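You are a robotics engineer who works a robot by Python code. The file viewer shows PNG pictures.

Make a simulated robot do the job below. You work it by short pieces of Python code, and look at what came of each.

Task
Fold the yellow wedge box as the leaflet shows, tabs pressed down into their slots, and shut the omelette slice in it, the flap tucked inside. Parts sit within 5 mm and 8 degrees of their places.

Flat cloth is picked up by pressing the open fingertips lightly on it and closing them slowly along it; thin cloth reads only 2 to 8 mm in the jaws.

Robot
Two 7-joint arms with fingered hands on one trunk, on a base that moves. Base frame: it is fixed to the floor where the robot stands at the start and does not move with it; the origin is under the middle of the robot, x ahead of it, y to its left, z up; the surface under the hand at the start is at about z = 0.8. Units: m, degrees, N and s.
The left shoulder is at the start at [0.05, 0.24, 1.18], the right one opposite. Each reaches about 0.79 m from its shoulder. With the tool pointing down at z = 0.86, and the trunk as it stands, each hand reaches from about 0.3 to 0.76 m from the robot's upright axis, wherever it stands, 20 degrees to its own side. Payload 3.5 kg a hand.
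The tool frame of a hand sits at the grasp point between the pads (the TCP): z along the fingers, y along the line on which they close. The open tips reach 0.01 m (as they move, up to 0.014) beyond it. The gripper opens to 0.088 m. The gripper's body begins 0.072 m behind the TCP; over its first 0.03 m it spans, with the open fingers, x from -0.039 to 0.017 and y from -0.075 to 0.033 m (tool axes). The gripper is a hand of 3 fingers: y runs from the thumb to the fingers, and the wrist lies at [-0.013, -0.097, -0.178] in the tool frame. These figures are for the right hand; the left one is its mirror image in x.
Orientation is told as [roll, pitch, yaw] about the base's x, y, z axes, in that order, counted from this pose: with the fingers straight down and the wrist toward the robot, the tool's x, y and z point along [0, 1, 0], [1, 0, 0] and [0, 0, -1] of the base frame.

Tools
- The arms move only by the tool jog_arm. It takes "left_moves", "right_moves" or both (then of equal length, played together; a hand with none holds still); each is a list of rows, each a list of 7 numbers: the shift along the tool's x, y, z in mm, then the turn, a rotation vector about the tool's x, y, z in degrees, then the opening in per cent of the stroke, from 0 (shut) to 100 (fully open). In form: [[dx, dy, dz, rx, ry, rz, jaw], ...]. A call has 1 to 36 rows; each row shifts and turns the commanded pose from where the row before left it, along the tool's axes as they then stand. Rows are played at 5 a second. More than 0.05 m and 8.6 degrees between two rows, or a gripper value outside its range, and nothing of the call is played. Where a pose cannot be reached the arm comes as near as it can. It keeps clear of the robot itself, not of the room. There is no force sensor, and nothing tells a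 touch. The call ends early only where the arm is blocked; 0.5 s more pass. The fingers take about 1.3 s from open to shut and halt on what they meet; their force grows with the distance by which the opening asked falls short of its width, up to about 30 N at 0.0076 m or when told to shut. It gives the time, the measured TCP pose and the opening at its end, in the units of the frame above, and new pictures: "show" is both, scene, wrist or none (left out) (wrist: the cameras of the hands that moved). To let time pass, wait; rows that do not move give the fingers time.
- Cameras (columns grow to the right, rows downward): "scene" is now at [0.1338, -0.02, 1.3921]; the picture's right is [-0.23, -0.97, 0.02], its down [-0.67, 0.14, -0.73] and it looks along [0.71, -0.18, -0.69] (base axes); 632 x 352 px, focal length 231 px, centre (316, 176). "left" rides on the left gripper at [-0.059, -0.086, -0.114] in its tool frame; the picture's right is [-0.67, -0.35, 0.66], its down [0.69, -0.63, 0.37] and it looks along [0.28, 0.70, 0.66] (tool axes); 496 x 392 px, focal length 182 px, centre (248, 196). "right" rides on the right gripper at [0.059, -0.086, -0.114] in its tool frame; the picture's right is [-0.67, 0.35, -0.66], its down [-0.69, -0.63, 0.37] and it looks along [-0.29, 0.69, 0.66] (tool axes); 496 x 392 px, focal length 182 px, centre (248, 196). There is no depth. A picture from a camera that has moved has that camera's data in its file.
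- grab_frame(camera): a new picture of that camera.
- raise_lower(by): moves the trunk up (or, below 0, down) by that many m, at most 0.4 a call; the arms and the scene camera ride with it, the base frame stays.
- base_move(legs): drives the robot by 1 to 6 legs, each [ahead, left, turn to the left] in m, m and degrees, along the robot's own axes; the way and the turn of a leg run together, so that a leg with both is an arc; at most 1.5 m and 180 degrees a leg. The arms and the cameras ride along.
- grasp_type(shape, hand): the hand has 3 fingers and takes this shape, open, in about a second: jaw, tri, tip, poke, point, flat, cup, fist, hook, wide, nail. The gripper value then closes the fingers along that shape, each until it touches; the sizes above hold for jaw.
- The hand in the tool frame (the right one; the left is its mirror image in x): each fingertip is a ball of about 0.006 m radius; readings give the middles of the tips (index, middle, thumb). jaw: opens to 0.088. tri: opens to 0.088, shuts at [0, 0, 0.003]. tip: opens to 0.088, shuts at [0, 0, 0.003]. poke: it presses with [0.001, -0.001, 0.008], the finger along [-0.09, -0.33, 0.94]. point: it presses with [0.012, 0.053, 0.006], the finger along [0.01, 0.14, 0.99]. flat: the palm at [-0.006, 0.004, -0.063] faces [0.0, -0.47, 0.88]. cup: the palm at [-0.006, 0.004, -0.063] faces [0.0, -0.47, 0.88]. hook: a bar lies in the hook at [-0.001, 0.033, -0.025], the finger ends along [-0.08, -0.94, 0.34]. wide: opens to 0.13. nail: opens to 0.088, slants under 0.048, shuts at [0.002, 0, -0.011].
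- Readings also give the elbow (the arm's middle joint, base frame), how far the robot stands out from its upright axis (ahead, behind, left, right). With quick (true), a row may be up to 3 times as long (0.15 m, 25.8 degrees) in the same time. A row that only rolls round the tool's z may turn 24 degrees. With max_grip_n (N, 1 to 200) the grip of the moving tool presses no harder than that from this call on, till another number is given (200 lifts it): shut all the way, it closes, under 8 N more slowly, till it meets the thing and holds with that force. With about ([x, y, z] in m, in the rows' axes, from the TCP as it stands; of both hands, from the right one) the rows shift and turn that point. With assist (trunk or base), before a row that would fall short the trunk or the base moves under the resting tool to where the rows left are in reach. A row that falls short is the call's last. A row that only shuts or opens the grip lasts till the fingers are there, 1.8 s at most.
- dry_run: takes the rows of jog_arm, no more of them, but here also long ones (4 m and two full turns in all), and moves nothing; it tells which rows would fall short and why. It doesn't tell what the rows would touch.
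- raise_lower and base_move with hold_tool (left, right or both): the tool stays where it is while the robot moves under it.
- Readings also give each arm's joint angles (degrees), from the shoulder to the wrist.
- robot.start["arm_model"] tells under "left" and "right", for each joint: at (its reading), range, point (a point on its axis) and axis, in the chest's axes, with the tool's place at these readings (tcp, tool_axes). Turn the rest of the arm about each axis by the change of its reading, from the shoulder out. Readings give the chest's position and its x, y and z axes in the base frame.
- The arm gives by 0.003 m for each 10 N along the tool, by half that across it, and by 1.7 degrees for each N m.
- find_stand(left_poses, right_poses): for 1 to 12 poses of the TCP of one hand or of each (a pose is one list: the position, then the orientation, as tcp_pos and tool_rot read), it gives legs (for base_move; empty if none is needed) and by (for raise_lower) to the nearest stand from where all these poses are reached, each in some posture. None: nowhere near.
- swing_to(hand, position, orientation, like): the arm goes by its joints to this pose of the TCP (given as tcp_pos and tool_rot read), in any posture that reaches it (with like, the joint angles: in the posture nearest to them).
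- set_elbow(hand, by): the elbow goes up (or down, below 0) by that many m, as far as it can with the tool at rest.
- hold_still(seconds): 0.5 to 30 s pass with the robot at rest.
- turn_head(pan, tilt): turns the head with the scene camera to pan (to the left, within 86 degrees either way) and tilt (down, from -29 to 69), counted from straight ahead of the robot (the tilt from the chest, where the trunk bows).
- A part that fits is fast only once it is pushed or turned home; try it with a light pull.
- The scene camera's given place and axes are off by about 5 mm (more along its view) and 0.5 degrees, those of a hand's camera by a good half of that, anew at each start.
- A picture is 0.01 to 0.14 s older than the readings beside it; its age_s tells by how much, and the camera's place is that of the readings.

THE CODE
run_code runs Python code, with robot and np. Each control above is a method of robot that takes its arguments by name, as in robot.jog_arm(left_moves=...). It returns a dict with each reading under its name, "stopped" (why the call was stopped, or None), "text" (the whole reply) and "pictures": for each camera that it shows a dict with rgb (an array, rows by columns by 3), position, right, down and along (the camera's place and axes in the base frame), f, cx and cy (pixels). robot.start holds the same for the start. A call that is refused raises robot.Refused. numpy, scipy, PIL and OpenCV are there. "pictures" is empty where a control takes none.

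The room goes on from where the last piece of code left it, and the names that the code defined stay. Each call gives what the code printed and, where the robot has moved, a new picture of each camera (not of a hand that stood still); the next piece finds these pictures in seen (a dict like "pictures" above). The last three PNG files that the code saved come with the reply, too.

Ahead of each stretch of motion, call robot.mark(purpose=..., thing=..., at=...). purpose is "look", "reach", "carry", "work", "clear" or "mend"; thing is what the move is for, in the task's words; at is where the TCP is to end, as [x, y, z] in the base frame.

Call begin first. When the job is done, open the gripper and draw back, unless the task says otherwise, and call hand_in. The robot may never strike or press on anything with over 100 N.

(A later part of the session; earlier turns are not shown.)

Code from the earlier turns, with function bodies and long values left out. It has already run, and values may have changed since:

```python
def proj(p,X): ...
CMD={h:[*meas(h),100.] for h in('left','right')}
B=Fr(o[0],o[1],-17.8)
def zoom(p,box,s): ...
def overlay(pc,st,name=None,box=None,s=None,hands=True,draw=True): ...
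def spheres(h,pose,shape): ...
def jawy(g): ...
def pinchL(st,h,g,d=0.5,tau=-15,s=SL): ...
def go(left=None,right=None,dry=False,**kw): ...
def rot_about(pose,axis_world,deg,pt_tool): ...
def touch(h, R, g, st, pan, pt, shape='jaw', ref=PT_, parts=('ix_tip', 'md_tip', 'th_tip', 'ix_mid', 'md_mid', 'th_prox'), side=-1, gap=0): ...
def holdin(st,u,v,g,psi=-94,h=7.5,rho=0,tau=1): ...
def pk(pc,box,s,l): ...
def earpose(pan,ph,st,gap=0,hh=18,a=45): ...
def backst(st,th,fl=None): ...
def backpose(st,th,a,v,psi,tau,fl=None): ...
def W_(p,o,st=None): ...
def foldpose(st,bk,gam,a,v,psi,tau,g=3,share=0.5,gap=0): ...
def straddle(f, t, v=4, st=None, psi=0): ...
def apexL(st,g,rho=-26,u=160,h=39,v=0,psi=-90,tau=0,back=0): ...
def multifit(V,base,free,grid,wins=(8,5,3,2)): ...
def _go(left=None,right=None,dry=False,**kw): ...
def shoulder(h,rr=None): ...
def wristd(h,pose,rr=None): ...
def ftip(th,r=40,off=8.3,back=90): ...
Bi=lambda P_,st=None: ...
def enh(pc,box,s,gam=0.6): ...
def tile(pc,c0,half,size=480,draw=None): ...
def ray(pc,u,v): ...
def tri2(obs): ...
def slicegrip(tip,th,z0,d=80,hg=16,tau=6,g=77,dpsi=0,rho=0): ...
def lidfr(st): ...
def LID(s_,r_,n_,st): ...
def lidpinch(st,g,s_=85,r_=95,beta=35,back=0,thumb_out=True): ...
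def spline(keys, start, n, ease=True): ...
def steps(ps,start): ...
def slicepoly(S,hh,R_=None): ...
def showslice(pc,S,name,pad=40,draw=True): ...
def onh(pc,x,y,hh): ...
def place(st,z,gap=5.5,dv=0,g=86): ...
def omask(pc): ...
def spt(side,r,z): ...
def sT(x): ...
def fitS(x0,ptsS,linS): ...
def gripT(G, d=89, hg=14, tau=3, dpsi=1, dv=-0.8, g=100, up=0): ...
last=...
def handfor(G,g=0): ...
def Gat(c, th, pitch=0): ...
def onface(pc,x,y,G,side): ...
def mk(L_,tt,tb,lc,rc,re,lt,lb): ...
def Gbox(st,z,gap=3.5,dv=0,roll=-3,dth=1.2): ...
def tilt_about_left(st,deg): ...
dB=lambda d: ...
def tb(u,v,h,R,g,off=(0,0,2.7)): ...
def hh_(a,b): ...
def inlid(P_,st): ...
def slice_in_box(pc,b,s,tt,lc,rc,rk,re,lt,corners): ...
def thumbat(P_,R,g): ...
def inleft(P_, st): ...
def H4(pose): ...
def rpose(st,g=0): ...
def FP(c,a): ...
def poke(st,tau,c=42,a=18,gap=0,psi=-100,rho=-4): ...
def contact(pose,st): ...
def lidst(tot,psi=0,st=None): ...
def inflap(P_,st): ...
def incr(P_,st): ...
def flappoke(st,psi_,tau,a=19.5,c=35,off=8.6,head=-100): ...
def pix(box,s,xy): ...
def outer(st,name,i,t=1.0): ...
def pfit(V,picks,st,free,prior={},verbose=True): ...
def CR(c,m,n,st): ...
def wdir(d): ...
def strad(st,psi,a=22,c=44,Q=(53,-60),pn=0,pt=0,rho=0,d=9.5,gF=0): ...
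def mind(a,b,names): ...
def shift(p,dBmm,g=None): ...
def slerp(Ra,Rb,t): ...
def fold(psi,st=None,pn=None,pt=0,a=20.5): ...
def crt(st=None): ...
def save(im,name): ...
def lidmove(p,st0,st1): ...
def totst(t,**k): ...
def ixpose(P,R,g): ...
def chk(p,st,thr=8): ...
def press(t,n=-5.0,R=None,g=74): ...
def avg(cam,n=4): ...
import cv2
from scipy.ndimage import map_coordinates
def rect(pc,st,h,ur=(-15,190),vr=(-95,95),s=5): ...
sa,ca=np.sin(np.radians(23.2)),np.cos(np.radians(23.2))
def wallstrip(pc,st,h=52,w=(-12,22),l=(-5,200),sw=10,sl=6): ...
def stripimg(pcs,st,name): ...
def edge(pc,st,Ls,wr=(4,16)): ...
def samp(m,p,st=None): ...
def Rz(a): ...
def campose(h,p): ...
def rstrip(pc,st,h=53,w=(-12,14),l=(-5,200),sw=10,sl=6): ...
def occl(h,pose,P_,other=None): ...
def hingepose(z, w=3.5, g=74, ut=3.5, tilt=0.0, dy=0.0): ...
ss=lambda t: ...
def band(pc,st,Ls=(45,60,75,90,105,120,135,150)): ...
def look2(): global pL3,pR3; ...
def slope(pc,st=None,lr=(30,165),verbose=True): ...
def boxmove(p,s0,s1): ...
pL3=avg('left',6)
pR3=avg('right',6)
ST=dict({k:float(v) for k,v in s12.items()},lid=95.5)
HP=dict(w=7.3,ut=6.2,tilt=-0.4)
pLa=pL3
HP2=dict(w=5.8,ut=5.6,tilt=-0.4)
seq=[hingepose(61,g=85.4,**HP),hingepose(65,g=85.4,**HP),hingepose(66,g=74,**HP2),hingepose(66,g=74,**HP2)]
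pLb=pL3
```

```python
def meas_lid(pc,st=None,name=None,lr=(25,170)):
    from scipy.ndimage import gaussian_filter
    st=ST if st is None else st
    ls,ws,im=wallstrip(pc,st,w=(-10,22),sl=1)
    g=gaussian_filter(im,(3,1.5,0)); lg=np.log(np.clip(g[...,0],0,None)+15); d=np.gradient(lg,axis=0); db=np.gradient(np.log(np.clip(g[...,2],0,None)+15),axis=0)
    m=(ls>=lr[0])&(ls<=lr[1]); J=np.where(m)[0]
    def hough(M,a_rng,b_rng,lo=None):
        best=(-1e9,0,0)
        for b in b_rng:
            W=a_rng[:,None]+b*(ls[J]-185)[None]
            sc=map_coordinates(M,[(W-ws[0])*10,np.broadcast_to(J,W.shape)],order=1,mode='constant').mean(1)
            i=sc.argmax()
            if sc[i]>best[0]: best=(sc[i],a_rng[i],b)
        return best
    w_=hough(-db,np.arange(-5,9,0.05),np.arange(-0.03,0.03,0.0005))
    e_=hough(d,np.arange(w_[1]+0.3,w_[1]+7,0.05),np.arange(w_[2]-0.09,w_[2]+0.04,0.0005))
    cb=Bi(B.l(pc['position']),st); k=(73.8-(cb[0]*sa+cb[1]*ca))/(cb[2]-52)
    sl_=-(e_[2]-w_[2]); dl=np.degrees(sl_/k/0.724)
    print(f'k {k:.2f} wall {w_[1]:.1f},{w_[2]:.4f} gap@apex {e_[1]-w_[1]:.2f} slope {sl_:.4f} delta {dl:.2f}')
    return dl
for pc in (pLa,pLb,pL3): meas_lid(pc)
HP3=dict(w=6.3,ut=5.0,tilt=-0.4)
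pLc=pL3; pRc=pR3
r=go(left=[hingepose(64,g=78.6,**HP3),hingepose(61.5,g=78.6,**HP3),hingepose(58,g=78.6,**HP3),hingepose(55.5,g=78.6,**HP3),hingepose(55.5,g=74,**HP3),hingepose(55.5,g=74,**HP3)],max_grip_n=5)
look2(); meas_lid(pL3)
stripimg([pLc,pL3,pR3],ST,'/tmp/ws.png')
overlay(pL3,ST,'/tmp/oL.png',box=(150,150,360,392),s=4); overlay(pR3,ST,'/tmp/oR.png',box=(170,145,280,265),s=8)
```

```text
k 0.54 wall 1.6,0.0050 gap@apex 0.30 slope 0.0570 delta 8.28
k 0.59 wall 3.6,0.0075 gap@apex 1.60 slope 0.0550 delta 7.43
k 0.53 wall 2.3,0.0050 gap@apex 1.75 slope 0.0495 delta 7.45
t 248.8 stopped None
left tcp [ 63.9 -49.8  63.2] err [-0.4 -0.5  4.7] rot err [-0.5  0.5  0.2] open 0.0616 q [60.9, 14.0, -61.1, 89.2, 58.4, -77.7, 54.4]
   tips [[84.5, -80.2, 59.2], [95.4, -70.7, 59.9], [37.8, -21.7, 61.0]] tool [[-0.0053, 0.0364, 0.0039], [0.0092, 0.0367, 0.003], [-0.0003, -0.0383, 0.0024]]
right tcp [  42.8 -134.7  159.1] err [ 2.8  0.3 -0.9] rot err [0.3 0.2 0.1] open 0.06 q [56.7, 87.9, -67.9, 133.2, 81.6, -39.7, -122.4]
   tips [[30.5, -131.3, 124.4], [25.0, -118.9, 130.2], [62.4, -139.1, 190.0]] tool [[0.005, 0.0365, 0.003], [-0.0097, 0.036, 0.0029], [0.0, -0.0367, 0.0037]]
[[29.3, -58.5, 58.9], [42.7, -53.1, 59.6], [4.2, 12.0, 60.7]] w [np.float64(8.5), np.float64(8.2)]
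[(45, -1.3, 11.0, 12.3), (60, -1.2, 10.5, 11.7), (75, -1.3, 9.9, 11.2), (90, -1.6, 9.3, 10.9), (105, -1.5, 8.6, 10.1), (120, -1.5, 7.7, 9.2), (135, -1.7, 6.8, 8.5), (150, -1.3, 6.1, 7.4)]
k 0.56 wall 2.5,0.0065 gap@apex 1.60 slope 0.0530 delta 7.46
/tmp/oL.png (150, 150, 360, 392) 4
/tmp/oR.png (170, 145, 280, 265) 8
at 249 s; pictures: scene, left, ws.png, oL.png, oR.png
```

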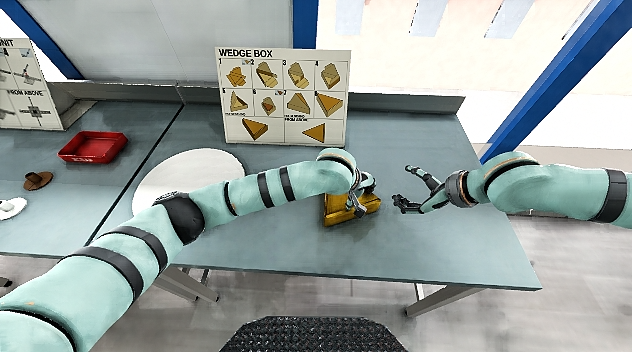

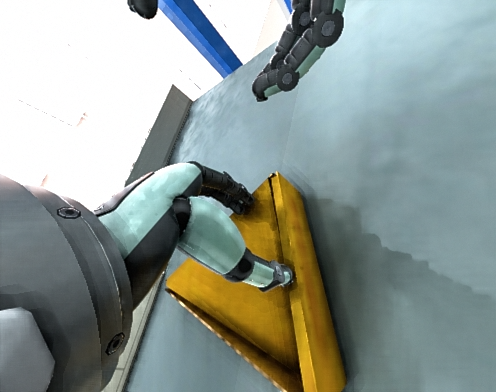

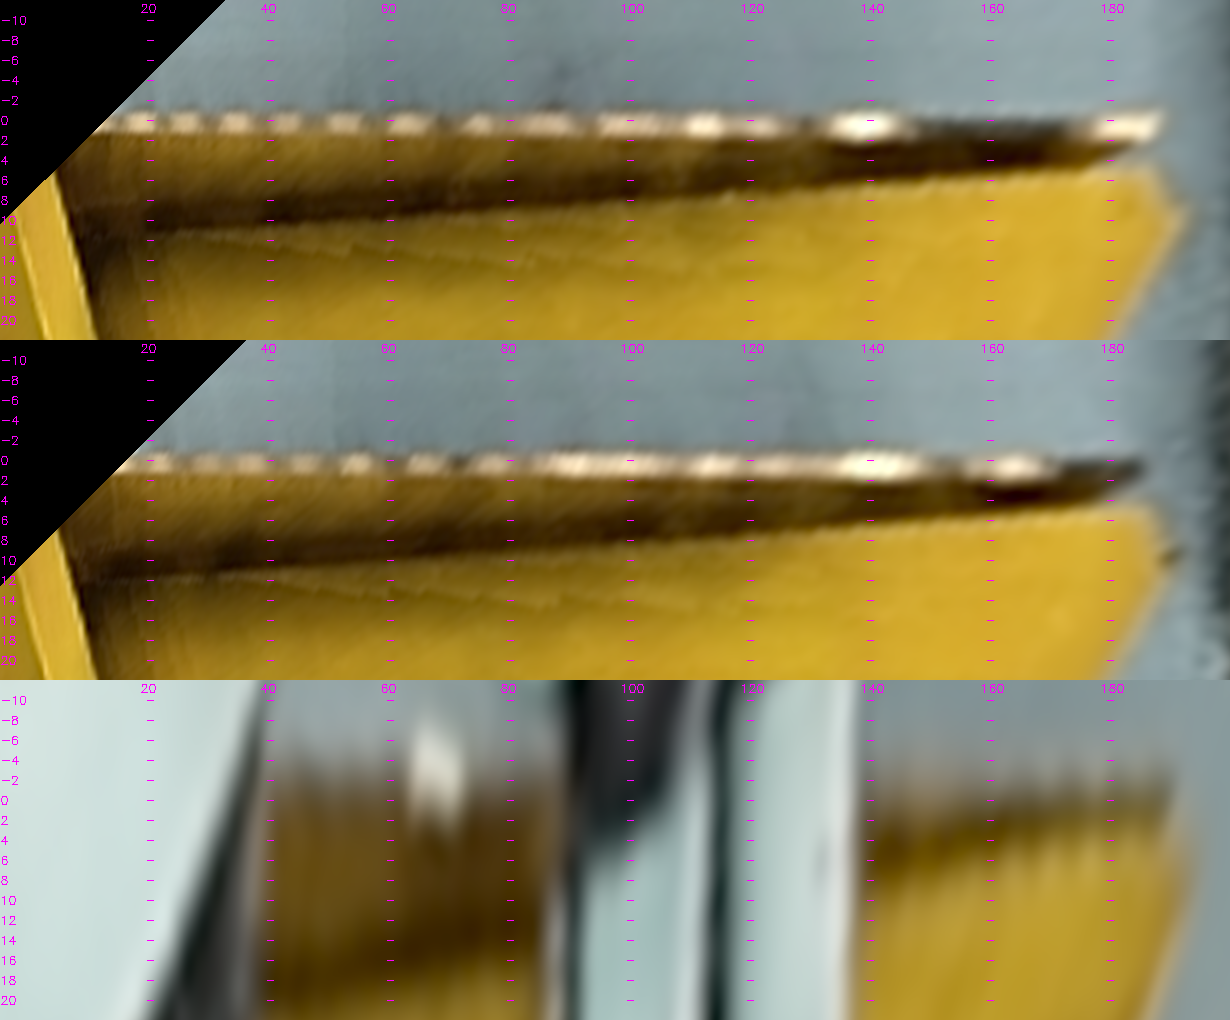

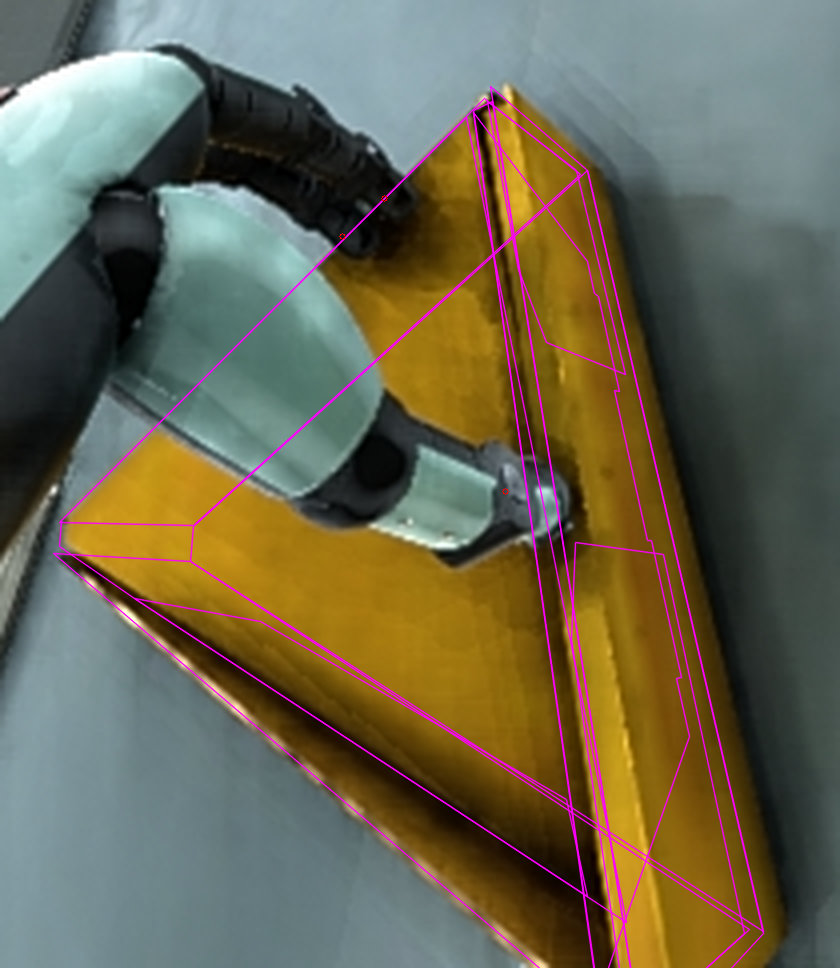

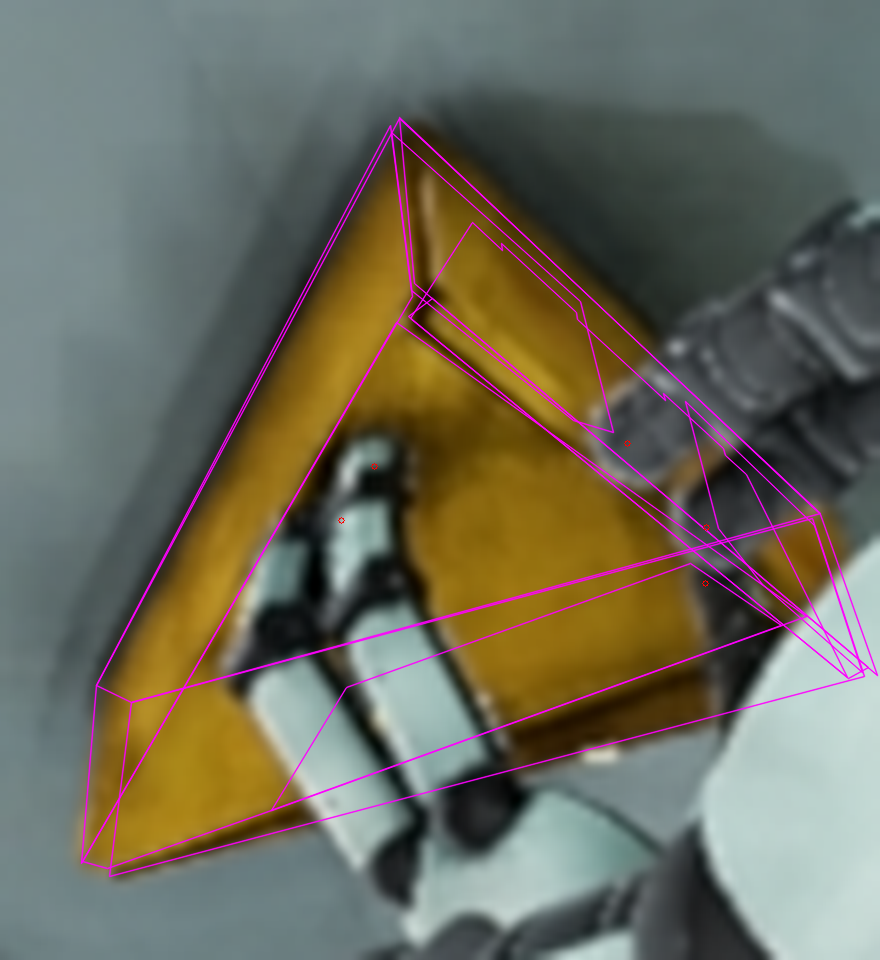

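```python
def hp(z,g,tilt,w=6.3,ut=4.6): return hingepose(z,g=g,w=w,ut=ut,tilt=tilt)
seq=[hp(56.5,80,0),hp(56.5,86,-0.5),hp(56,92,-2.5),hp(55.5,92,-5.5),hp(55.5,87,-5.5),hp(55.5,82.5,-5.5),hp(55.5,82.5,-5.5)]
for p in seq: print([Bi(B.l(p[0]+p[1]@np.array(t)/1000),ST).round(1).tolist() for t in [(-5,jawy(p[2]),3),(0,-jawy(p[2]),3)]])
pLc=pL3; pRc=pR3
r=go(left=seq,max_grip_n=7)
look2(); meas_lid(pL3)
stripimg([pLc,pL3,pR3],ST,'/tmp/ws.png')
overlay(pL3,ST,'/tmp/oL.png',box=(150,150,360,392),s=4); overlay(pR3,ST,'/tmp/oR.png',box=(170,145,280,265),s=8)
```

```text
[[32.5, -65.2, 56.5], [4.6, 12.7, 56.5]]
[[34.6, -70.0, 55.7], [4.6, 12.7, 56.5]]
[[36.6, -74.7, 51.9], [4.6, 12.7, 56.0]]
[[36.5, -74.4, 46.6], [4.6, 12.7, 55.5]]
[[34.8, -70.4, 47.0], [4.6, 12.7, 55.5]]
[[33.2, -66.8, 47.4], [4.6, 12.7, 55.5]]
[[33.2, -66.8, 47.4], [4.6, 12.7, 55.5]]
t 250.7 stopped None
left tcp [ 65.1 -53.9  56. ] err [-1.4 -1.5  1.3] rot err [-0.4  0.4  0.2] open 0.0778 q [63.6, 11.4, -61.3, 83.7, 63.9, -81.2, 53.7]
   tips [[90.9, -88.6, 47.5], [101.2, -80.3, 47.4], [35.6, -21.3, 57.6]] tool [[-0.0043, 0.0436, 0.0044], [0.0089, 0.0444, 0.0043], [0.0002, -0.044, 0.0026]]
right tcp [  43.  -135.2  159.1] err [ 3.  -0.2 -0.9] rot err [0.3 0.2 0.1] open 0.06 q [56.7, 88.0, -67.9, 133.3, 81.5, -39.8, -122.2]
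   tips [[30.8, -131.7, 124.4], [25.3, -119.4, 130.2], [62.7, -139.5, 190.0]] tool [[0.005, 0.0365, 0.003], [-0.0097, 0.036, 0.0029], [0.0, -0.0367, 0.0037]]
[[32.6, -68.5, 47.2], [45.0, -64.0, 47.1], [2.2, 13.2, 57.3]] w [np.float64(-2.0), np.float64(-2.8)]
[(45, -1.0, 11.9, 12.9), (60, -1.0, 11.2, 12.2), (75, -1.0, 10.9, 11.9), (90, -1.4, 10.1, 11.5), (105, -1.1, 9.6, 10.7), (120, -0.6, 8.4, 9.0), (135, -1.0, 7.1, 8.1), (150, -0.8, 5.6, 6.4)]
k 0.66 wall 3.4,0.0120 gap@apex 0.30 slope 0.0645 delta 7.79
/tmp/oL.png (150, 150, 360, 392) 4
/tmp/oR.png (170, 145, 280, 265) 8
at 251 s; pictures: scene, left, ws.png, oL.png, oR.png
```

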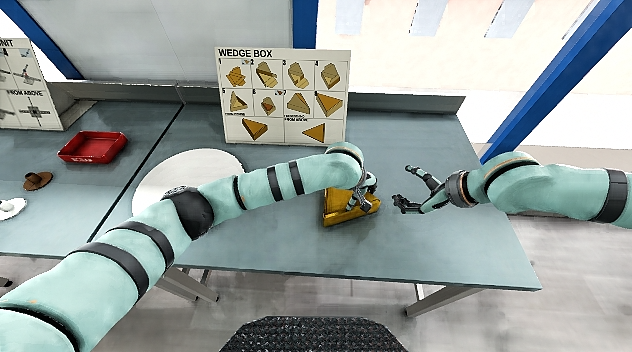

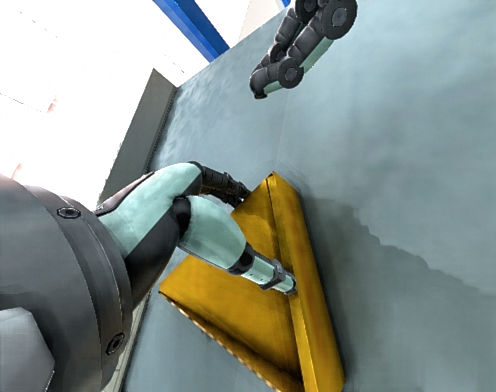

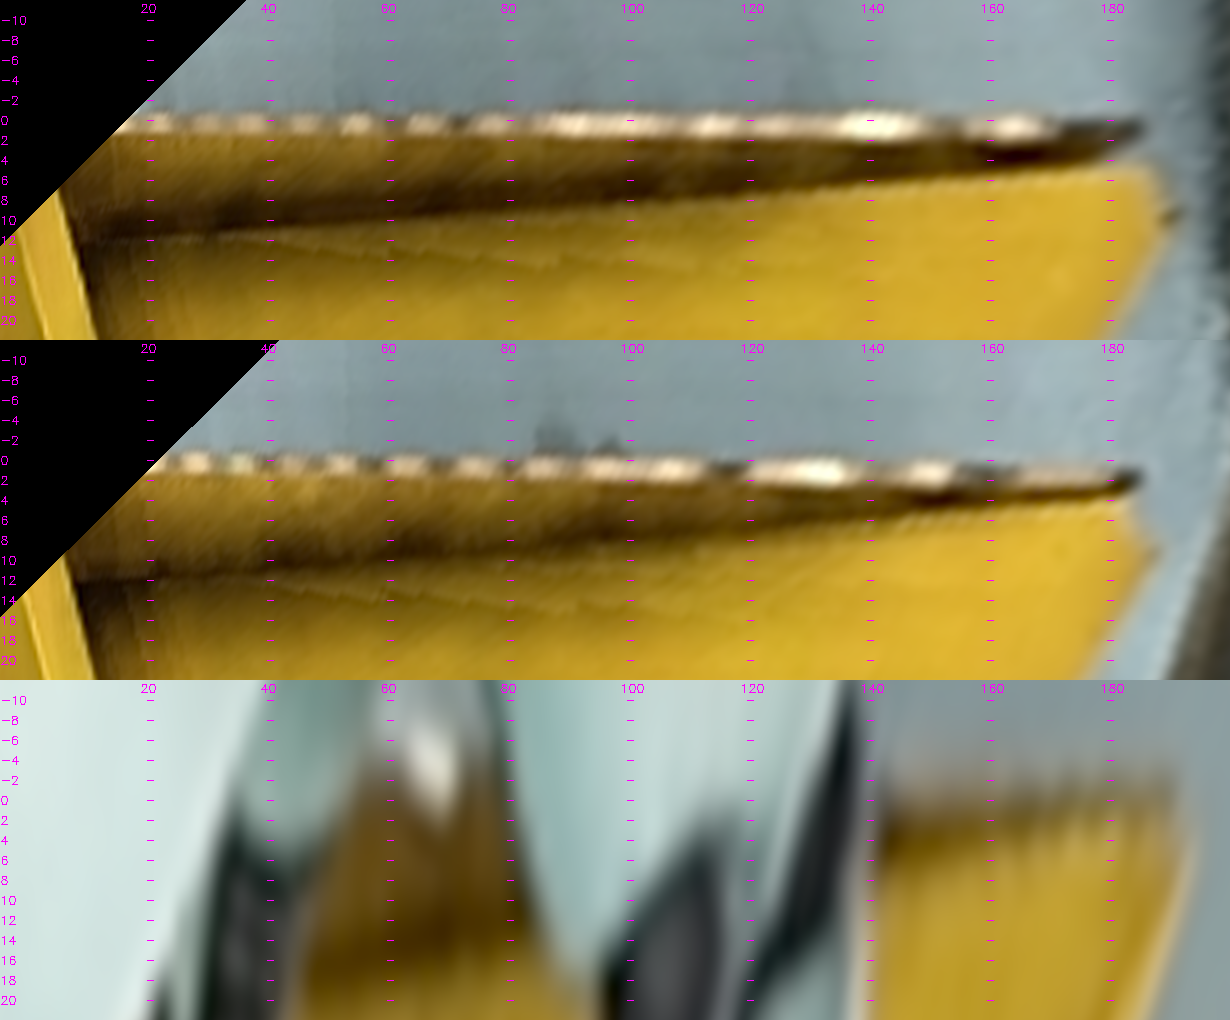

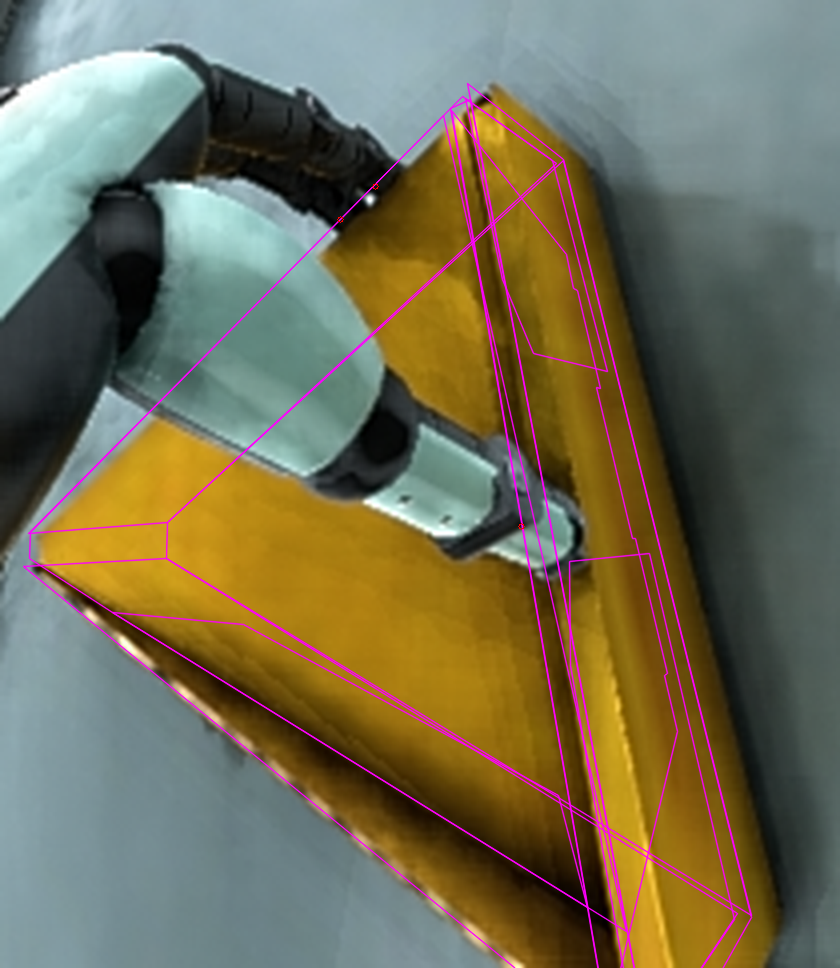

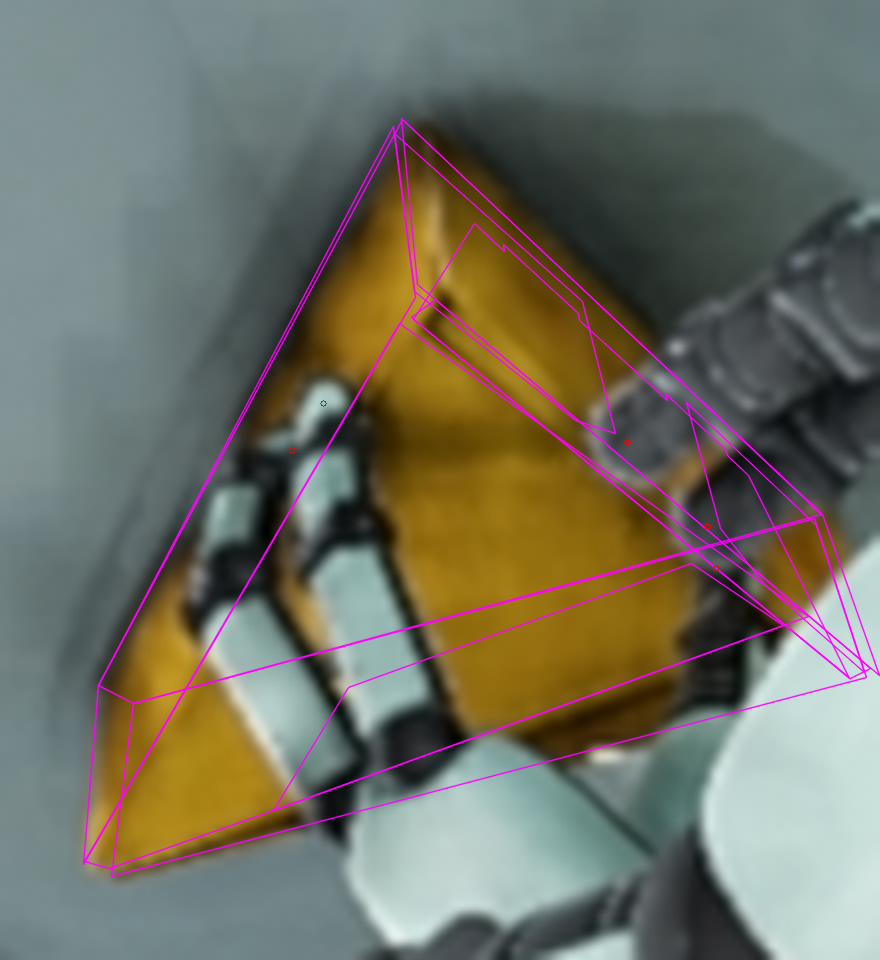

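```python
W0=3.2
def hq(z,g,tilt): return hingepose(z,g=g,w=W0,ut=4.6,tilt=tilt)
seq=[hp(59,89,-4.5),hp(64,88,-1.5),hq(65,79,-0.4),hq(65,74,-0.4),hq(62.5,74,-0.4),hq(58.5,74,-0.4),hq(55.5,74,-0.4),hq(55.5,79.3,-0.4),hq(55.5,79.3,-0.4)]
pLc=pL3; pRc=pR3
r=go(left=seq,max_grip_n=30)
look2(); meas_lid(pL3)
stripimg([pLc,pL3,pR3],ST,'/tmp/ws.png')
overlay(pL3,ST,'/tmp/oL.png',box=(150,150,360,392),s=4); overlay(pR3,ST,'/tmp/oR.png',box=(170,145,280,265),s=8)
```

```text
t 252.9 stopped None
left tcp [ 65.7 -54.3  58. ] err [-1.   0.2 -0.5] rot err [-0.8  0.2  0.4] open 0.0723 q [60.7, 13.3, -61.2, 88.2, 57.3, -76.9, 54.2]
   tips [[89.5, -87.6, 54.9], [99.5, -78.2, 55.2], [30.1, -15.8, 57.7]] tool [[-0.005, 0.0407, 0.0032], [0.0087, 0.0405, 0.0028], [-0.0001, -0.0524, 0.0002]]
right tcp [  42.9 -133.9  158.1] err [ 2.9  1.1 -1.9] rot err [0.2 0.3 0.1] open 0.06 q [56.8, 88.0, -67.8, 133.3, 81.5, -39.9, -122.1]
   tips [[30.7, -130.5, 123.4], [25.2, -118.2, 129.2], [62.6, -138.2, 189.0]] tool [[0.005, 0.0365, 0.003], [-0.0097, 0.036, 0.0029], [0.0, -0.0367, 0.0037]]
[[31.6, -67.2, 54.6], [44.1, -61.5, 54.9], [-1.1, 20.2, 57.4]] w [np.float64(-0.4), np.float64(-0.1)]
[(45, -2.0, 10.7, 12.7), (60, -2.1, 10.2, 12.3), (75, -2.2, 10.1, 12.3), (90, -2.1, 9.8, 11.9), (105, -1.7, 8.8, 10.5), (120, -1.7, 7.7, 9.4), (135, -1.6, 6.5, 8.1), (150, -1.2, 5.1, 6.3)]
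k 0.61 wall 3.1,0.0190 gap@apex 0.30 slope 0.0640 delta 8.25
/tmp/oL.png (150, 150, 360, 392) 4
/tmp/oR.png (170, 145, 280, 265) 8
at 253 s; pictures: scene, left, ws.png, oL.png, oR.png
```

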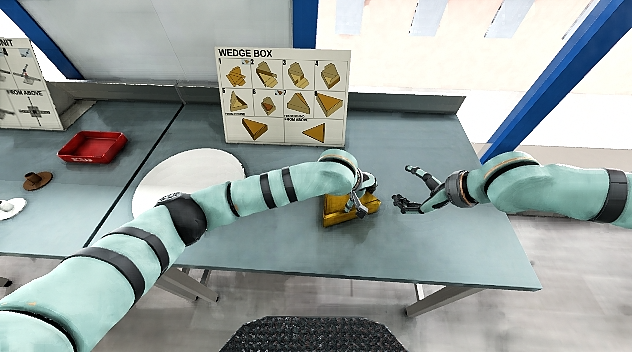

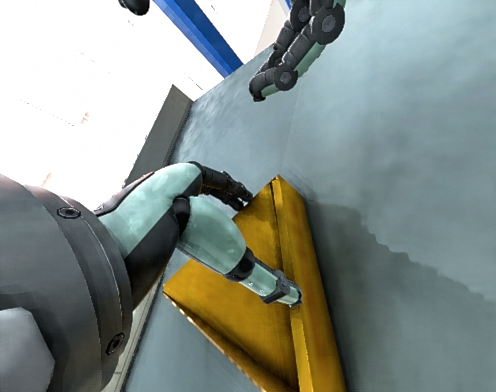

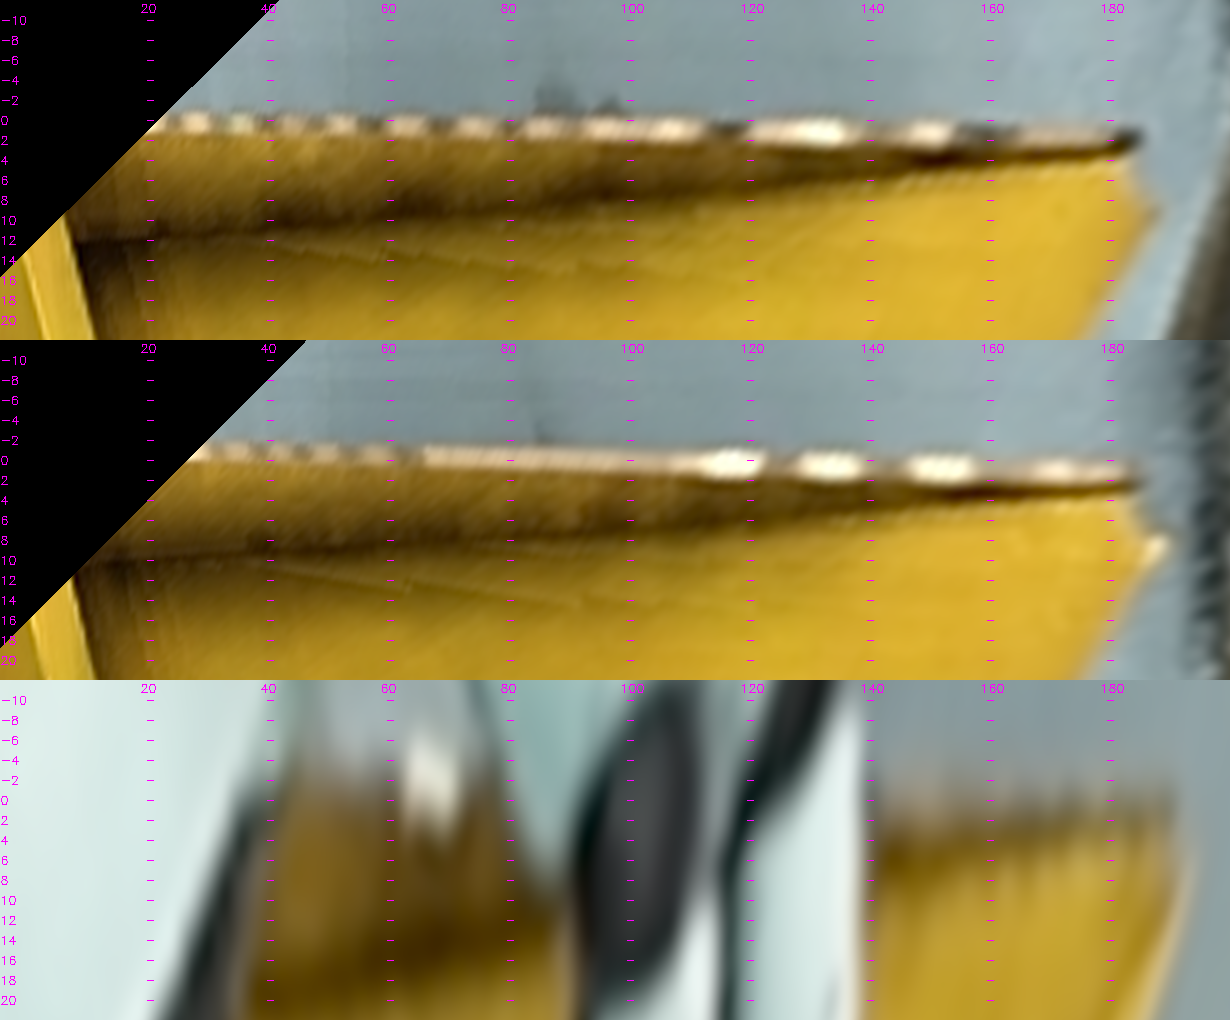

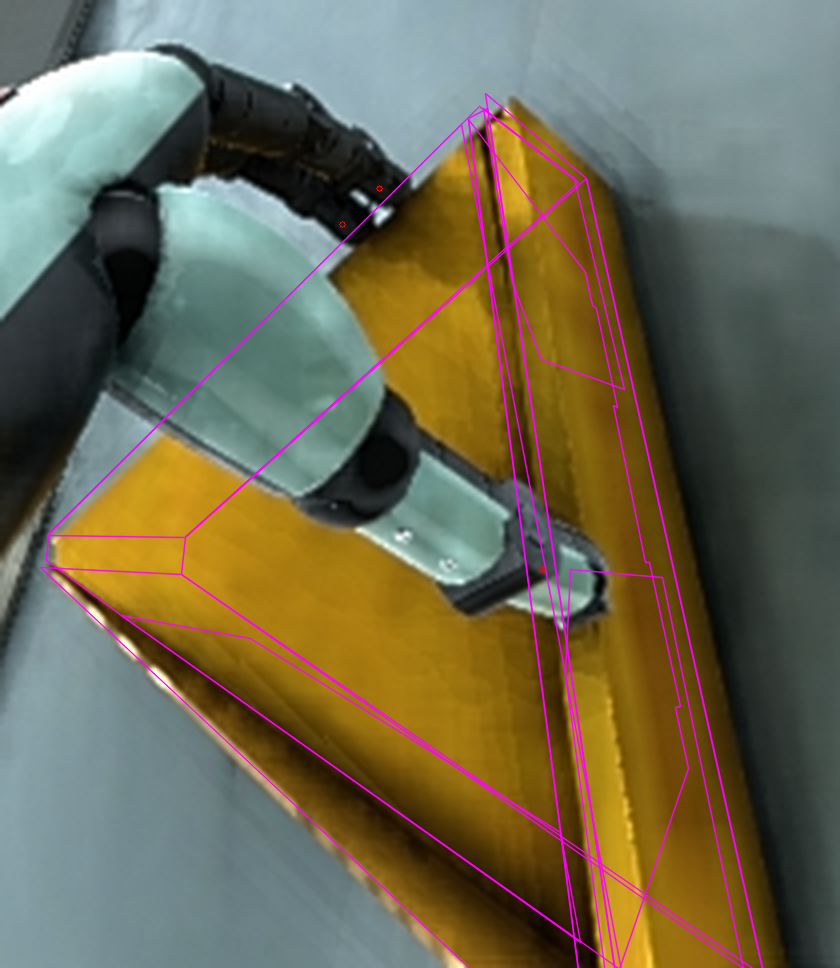

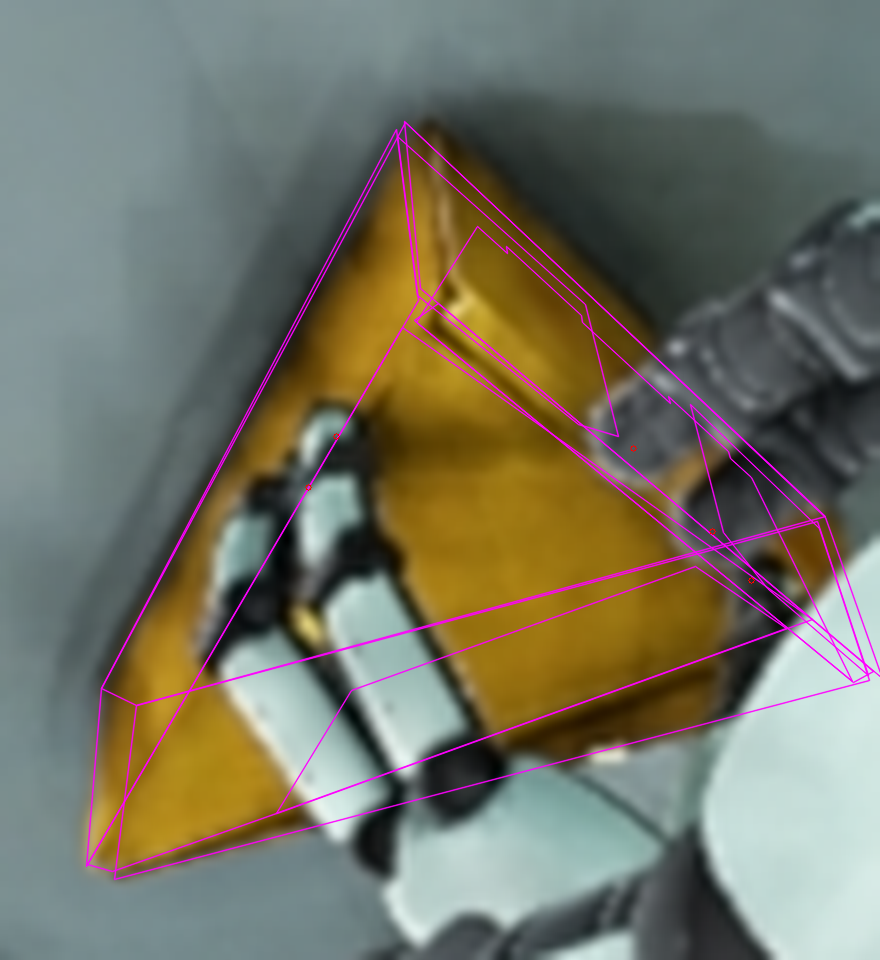

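```python
L7=[CMD['left'][0].copy(),CMD['left'][1].copy(),CMD['left'][2]]
seq=[shift(L7,[0,0,z],g) for z,g in ((5,90),(14,100),(24,100),(28,100))]
r=go(left=seq)
r=robot.grasp_type(shape='flat',hand='left')
print(r['text'])
print(type(last), )
```

```text
t 254.0 stopped None
left tcp [ 64.7 -52.6  87. ] err [-1.9  1.9  0.5] rot err [-0.9 -0.   0.4] open 0.088 q [62.6, 14.3, -59.6, 91.4, 60.5, -81.0, 56.5]
   tips [[95.5, -92.2, 85.3], [105.0, -83.0, 84.5], [31.5, -14.9, 86.3]] tool [[-0.0041, 0.05, 0.002], [0.0091, 0.0497, 0.0027], [0.001, -0.0502, 0.0004]]
right tcp [  43.1 -134.4  157.9] err [ 3.1  0.6 -2.1] rot err [0.3 0.2 0.2] open 0.06 q [56.7, 88.0, -67.9, 133.3, 81.5, -39.7, -122.2]
   tips [[30.8, -131.0, 123.2], [25.3, -118.6, 129.0], [62.7, -138.7, 188.8]] tool [[0.005, 0.0365, 0.003], [-0.0097, 0.036, 0.0029], [0.0, -0.0367, 0.0037]]
time: 254.9
left_tcp_pos: [0.5258, -0.4511, 0.8874]
left_tool_rot: [-0.6, -0.3, -65.3]
left_opening: 0.0
left_shape: flat
left_fingertips: [[-0.0079, 0.0783, -0.0171], [0.0089, 0.0861, -0.0136], [-0.041, 0.0425, -0.0378]]
left_joint angles: [62.7, 14.4, -59.5, 91.4, 60.5, -81.1, 56.5]
left_elbow: [0.5031, -0.069, 1.0282]
right_tcp_pos: [0.4801, -0.5224, 0.9579]
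right_tool_rot: [-48.7, 61.0, 141.8]
right_opening: 0.06
right_shape: jaw
right_fingertips: [[0.005, 0.0365, 0.003], [-0.0097, 0.036, 0.0029], [0.0, -0.0367, 0.0037]]
right_joint angles: [56.7, 88.0, -67.9, 133.3, 81.5, -39.7, -122.2]
right_elbow: [0.1319, -0.7434, 1.2008]
trunk travel left (down, up): [-0.258, 0.197]
robot x, y, heading: [0.1279, -0.194, -18.0]
stands out: [0.531, 0.247, 0.311, 0.59]
chest position: [0.1326, -0.1986, 1.1818]
chest axes: [[0.9463, -0.3052, -0.1065], [0.307, 0.9517, 0.0014], [0.1009, -0.034, 0.9943]]
head pan, tilt: [0.0, 45.9]
<class 'dict'>
at 255 s; pictures: scene, left
```

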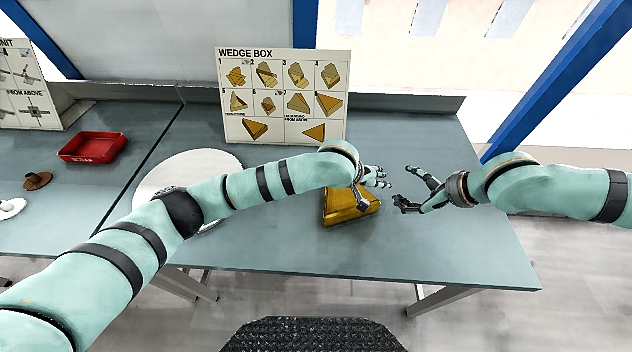

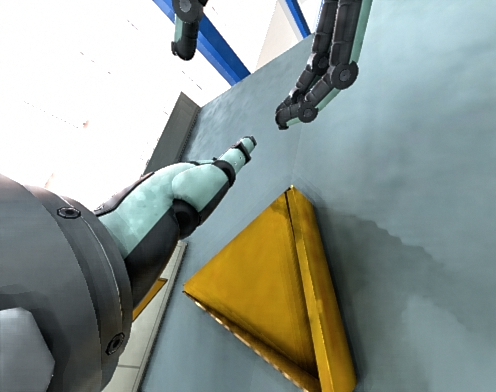

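```python
last_flat=r
pL3=avg('left',6); pR3=avg('right',6); pS3=avg('scene',4)
meas_lid(pL3)
rr=r
Pw=np.array(rr['left_tcp_pos']); Rw=CMD['left'][1]
def draw(pc,box,s,name,lines,st=None):
    im=np.ascontiguousarray(np.asarray(zoom(pc,box,s)).astype('uint8'))
    for L,col in lines:
        uv=[(np.ravel(proj(pc,P_))[:2]+0.5-np.array(box[:2]))*s for P_ in L]
        for a in uv: cv2.circle(im,tuple(int(x) for x in a),3,col,1)
        for a,b in zip(uv,uv[1:]): cv2.line(im,tuple(int(x) for x in a),tuple(int(x) for x in b),col,1)
    save(im,name)
tw=lambda t: Pw+Rw@np.array(t,float)/1000
fl=[([tw((8.9,86.1,-13.6)),tw((8.9,86.1-80*np.cos(np.radians(36)),-13.6-80*np.sin(np.radians(36))))],(255,0,0)),([tw((-7.9,78.3,-17.1)),tw((-7.9,78.3-75*np.cos(np.radians(36)),-17.1-75*np.sin(np.radians(36))))],(0,0,255)),([tw((-41,42.5,-37.8))],(0,255,0))]
draw(pL3,(130,120,280,260),7,'/tmp/fL.png',fl); draw(pR3,(140,150,320,340),5,'/tmp/fR.png',fl)
overlay(pL3,ST,'/tmp/oL.png',box=(170,170,370,392),s=5,hands=False)
pa,ra,na=spheres('left',[Pw,Rw,100],'jaw')
for n in ['md_tip','md_mid','md_prox','palm','cam','th_base']:
    idx=[i for i,x in enumerate(na) if x==n]; print(n,[(np.round(Rw.T@(B.w(pa[i])-Pw)*1000).tolist(),round(float(ra[i]),1)) for i in (idx[0],idx[-1])])
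```

```text
k 0.49 wall 3.1,0.0165 gap@apex 0.30 slope 0.0560 delta 8.98
/tmp/oL.png (170, 170, 370, 392) 5
md_tip [([9.0, 50.0, 3.0], 6.3), ([9.0, 50.0, -14.0], 6.3)]
md_mid [([9.0, 50.0, -14.0], 7.5), ([11.0, 39.0, -37.0], 7.5)]
md_prox [([11.0, 39.0, -37.0], 8.5), ([14.0, 18.0, -71.0], 8.5)]
palm [([-8.0, -38.0, -97.0], 12.0), ([12.0, 16.0, -75.0], 12.0)]
cam [([-59.0, -86.0, -114.0], 20.0), ([-65.0, -100.0, -127.0], 20.0)]
th_base [([-3.0, -39.0, -57.0], 15.0), ([-5.0, -33.0, -70.0], 15.0)]
at 255 s; pictures: fL.png, fR.png, oL.png
```

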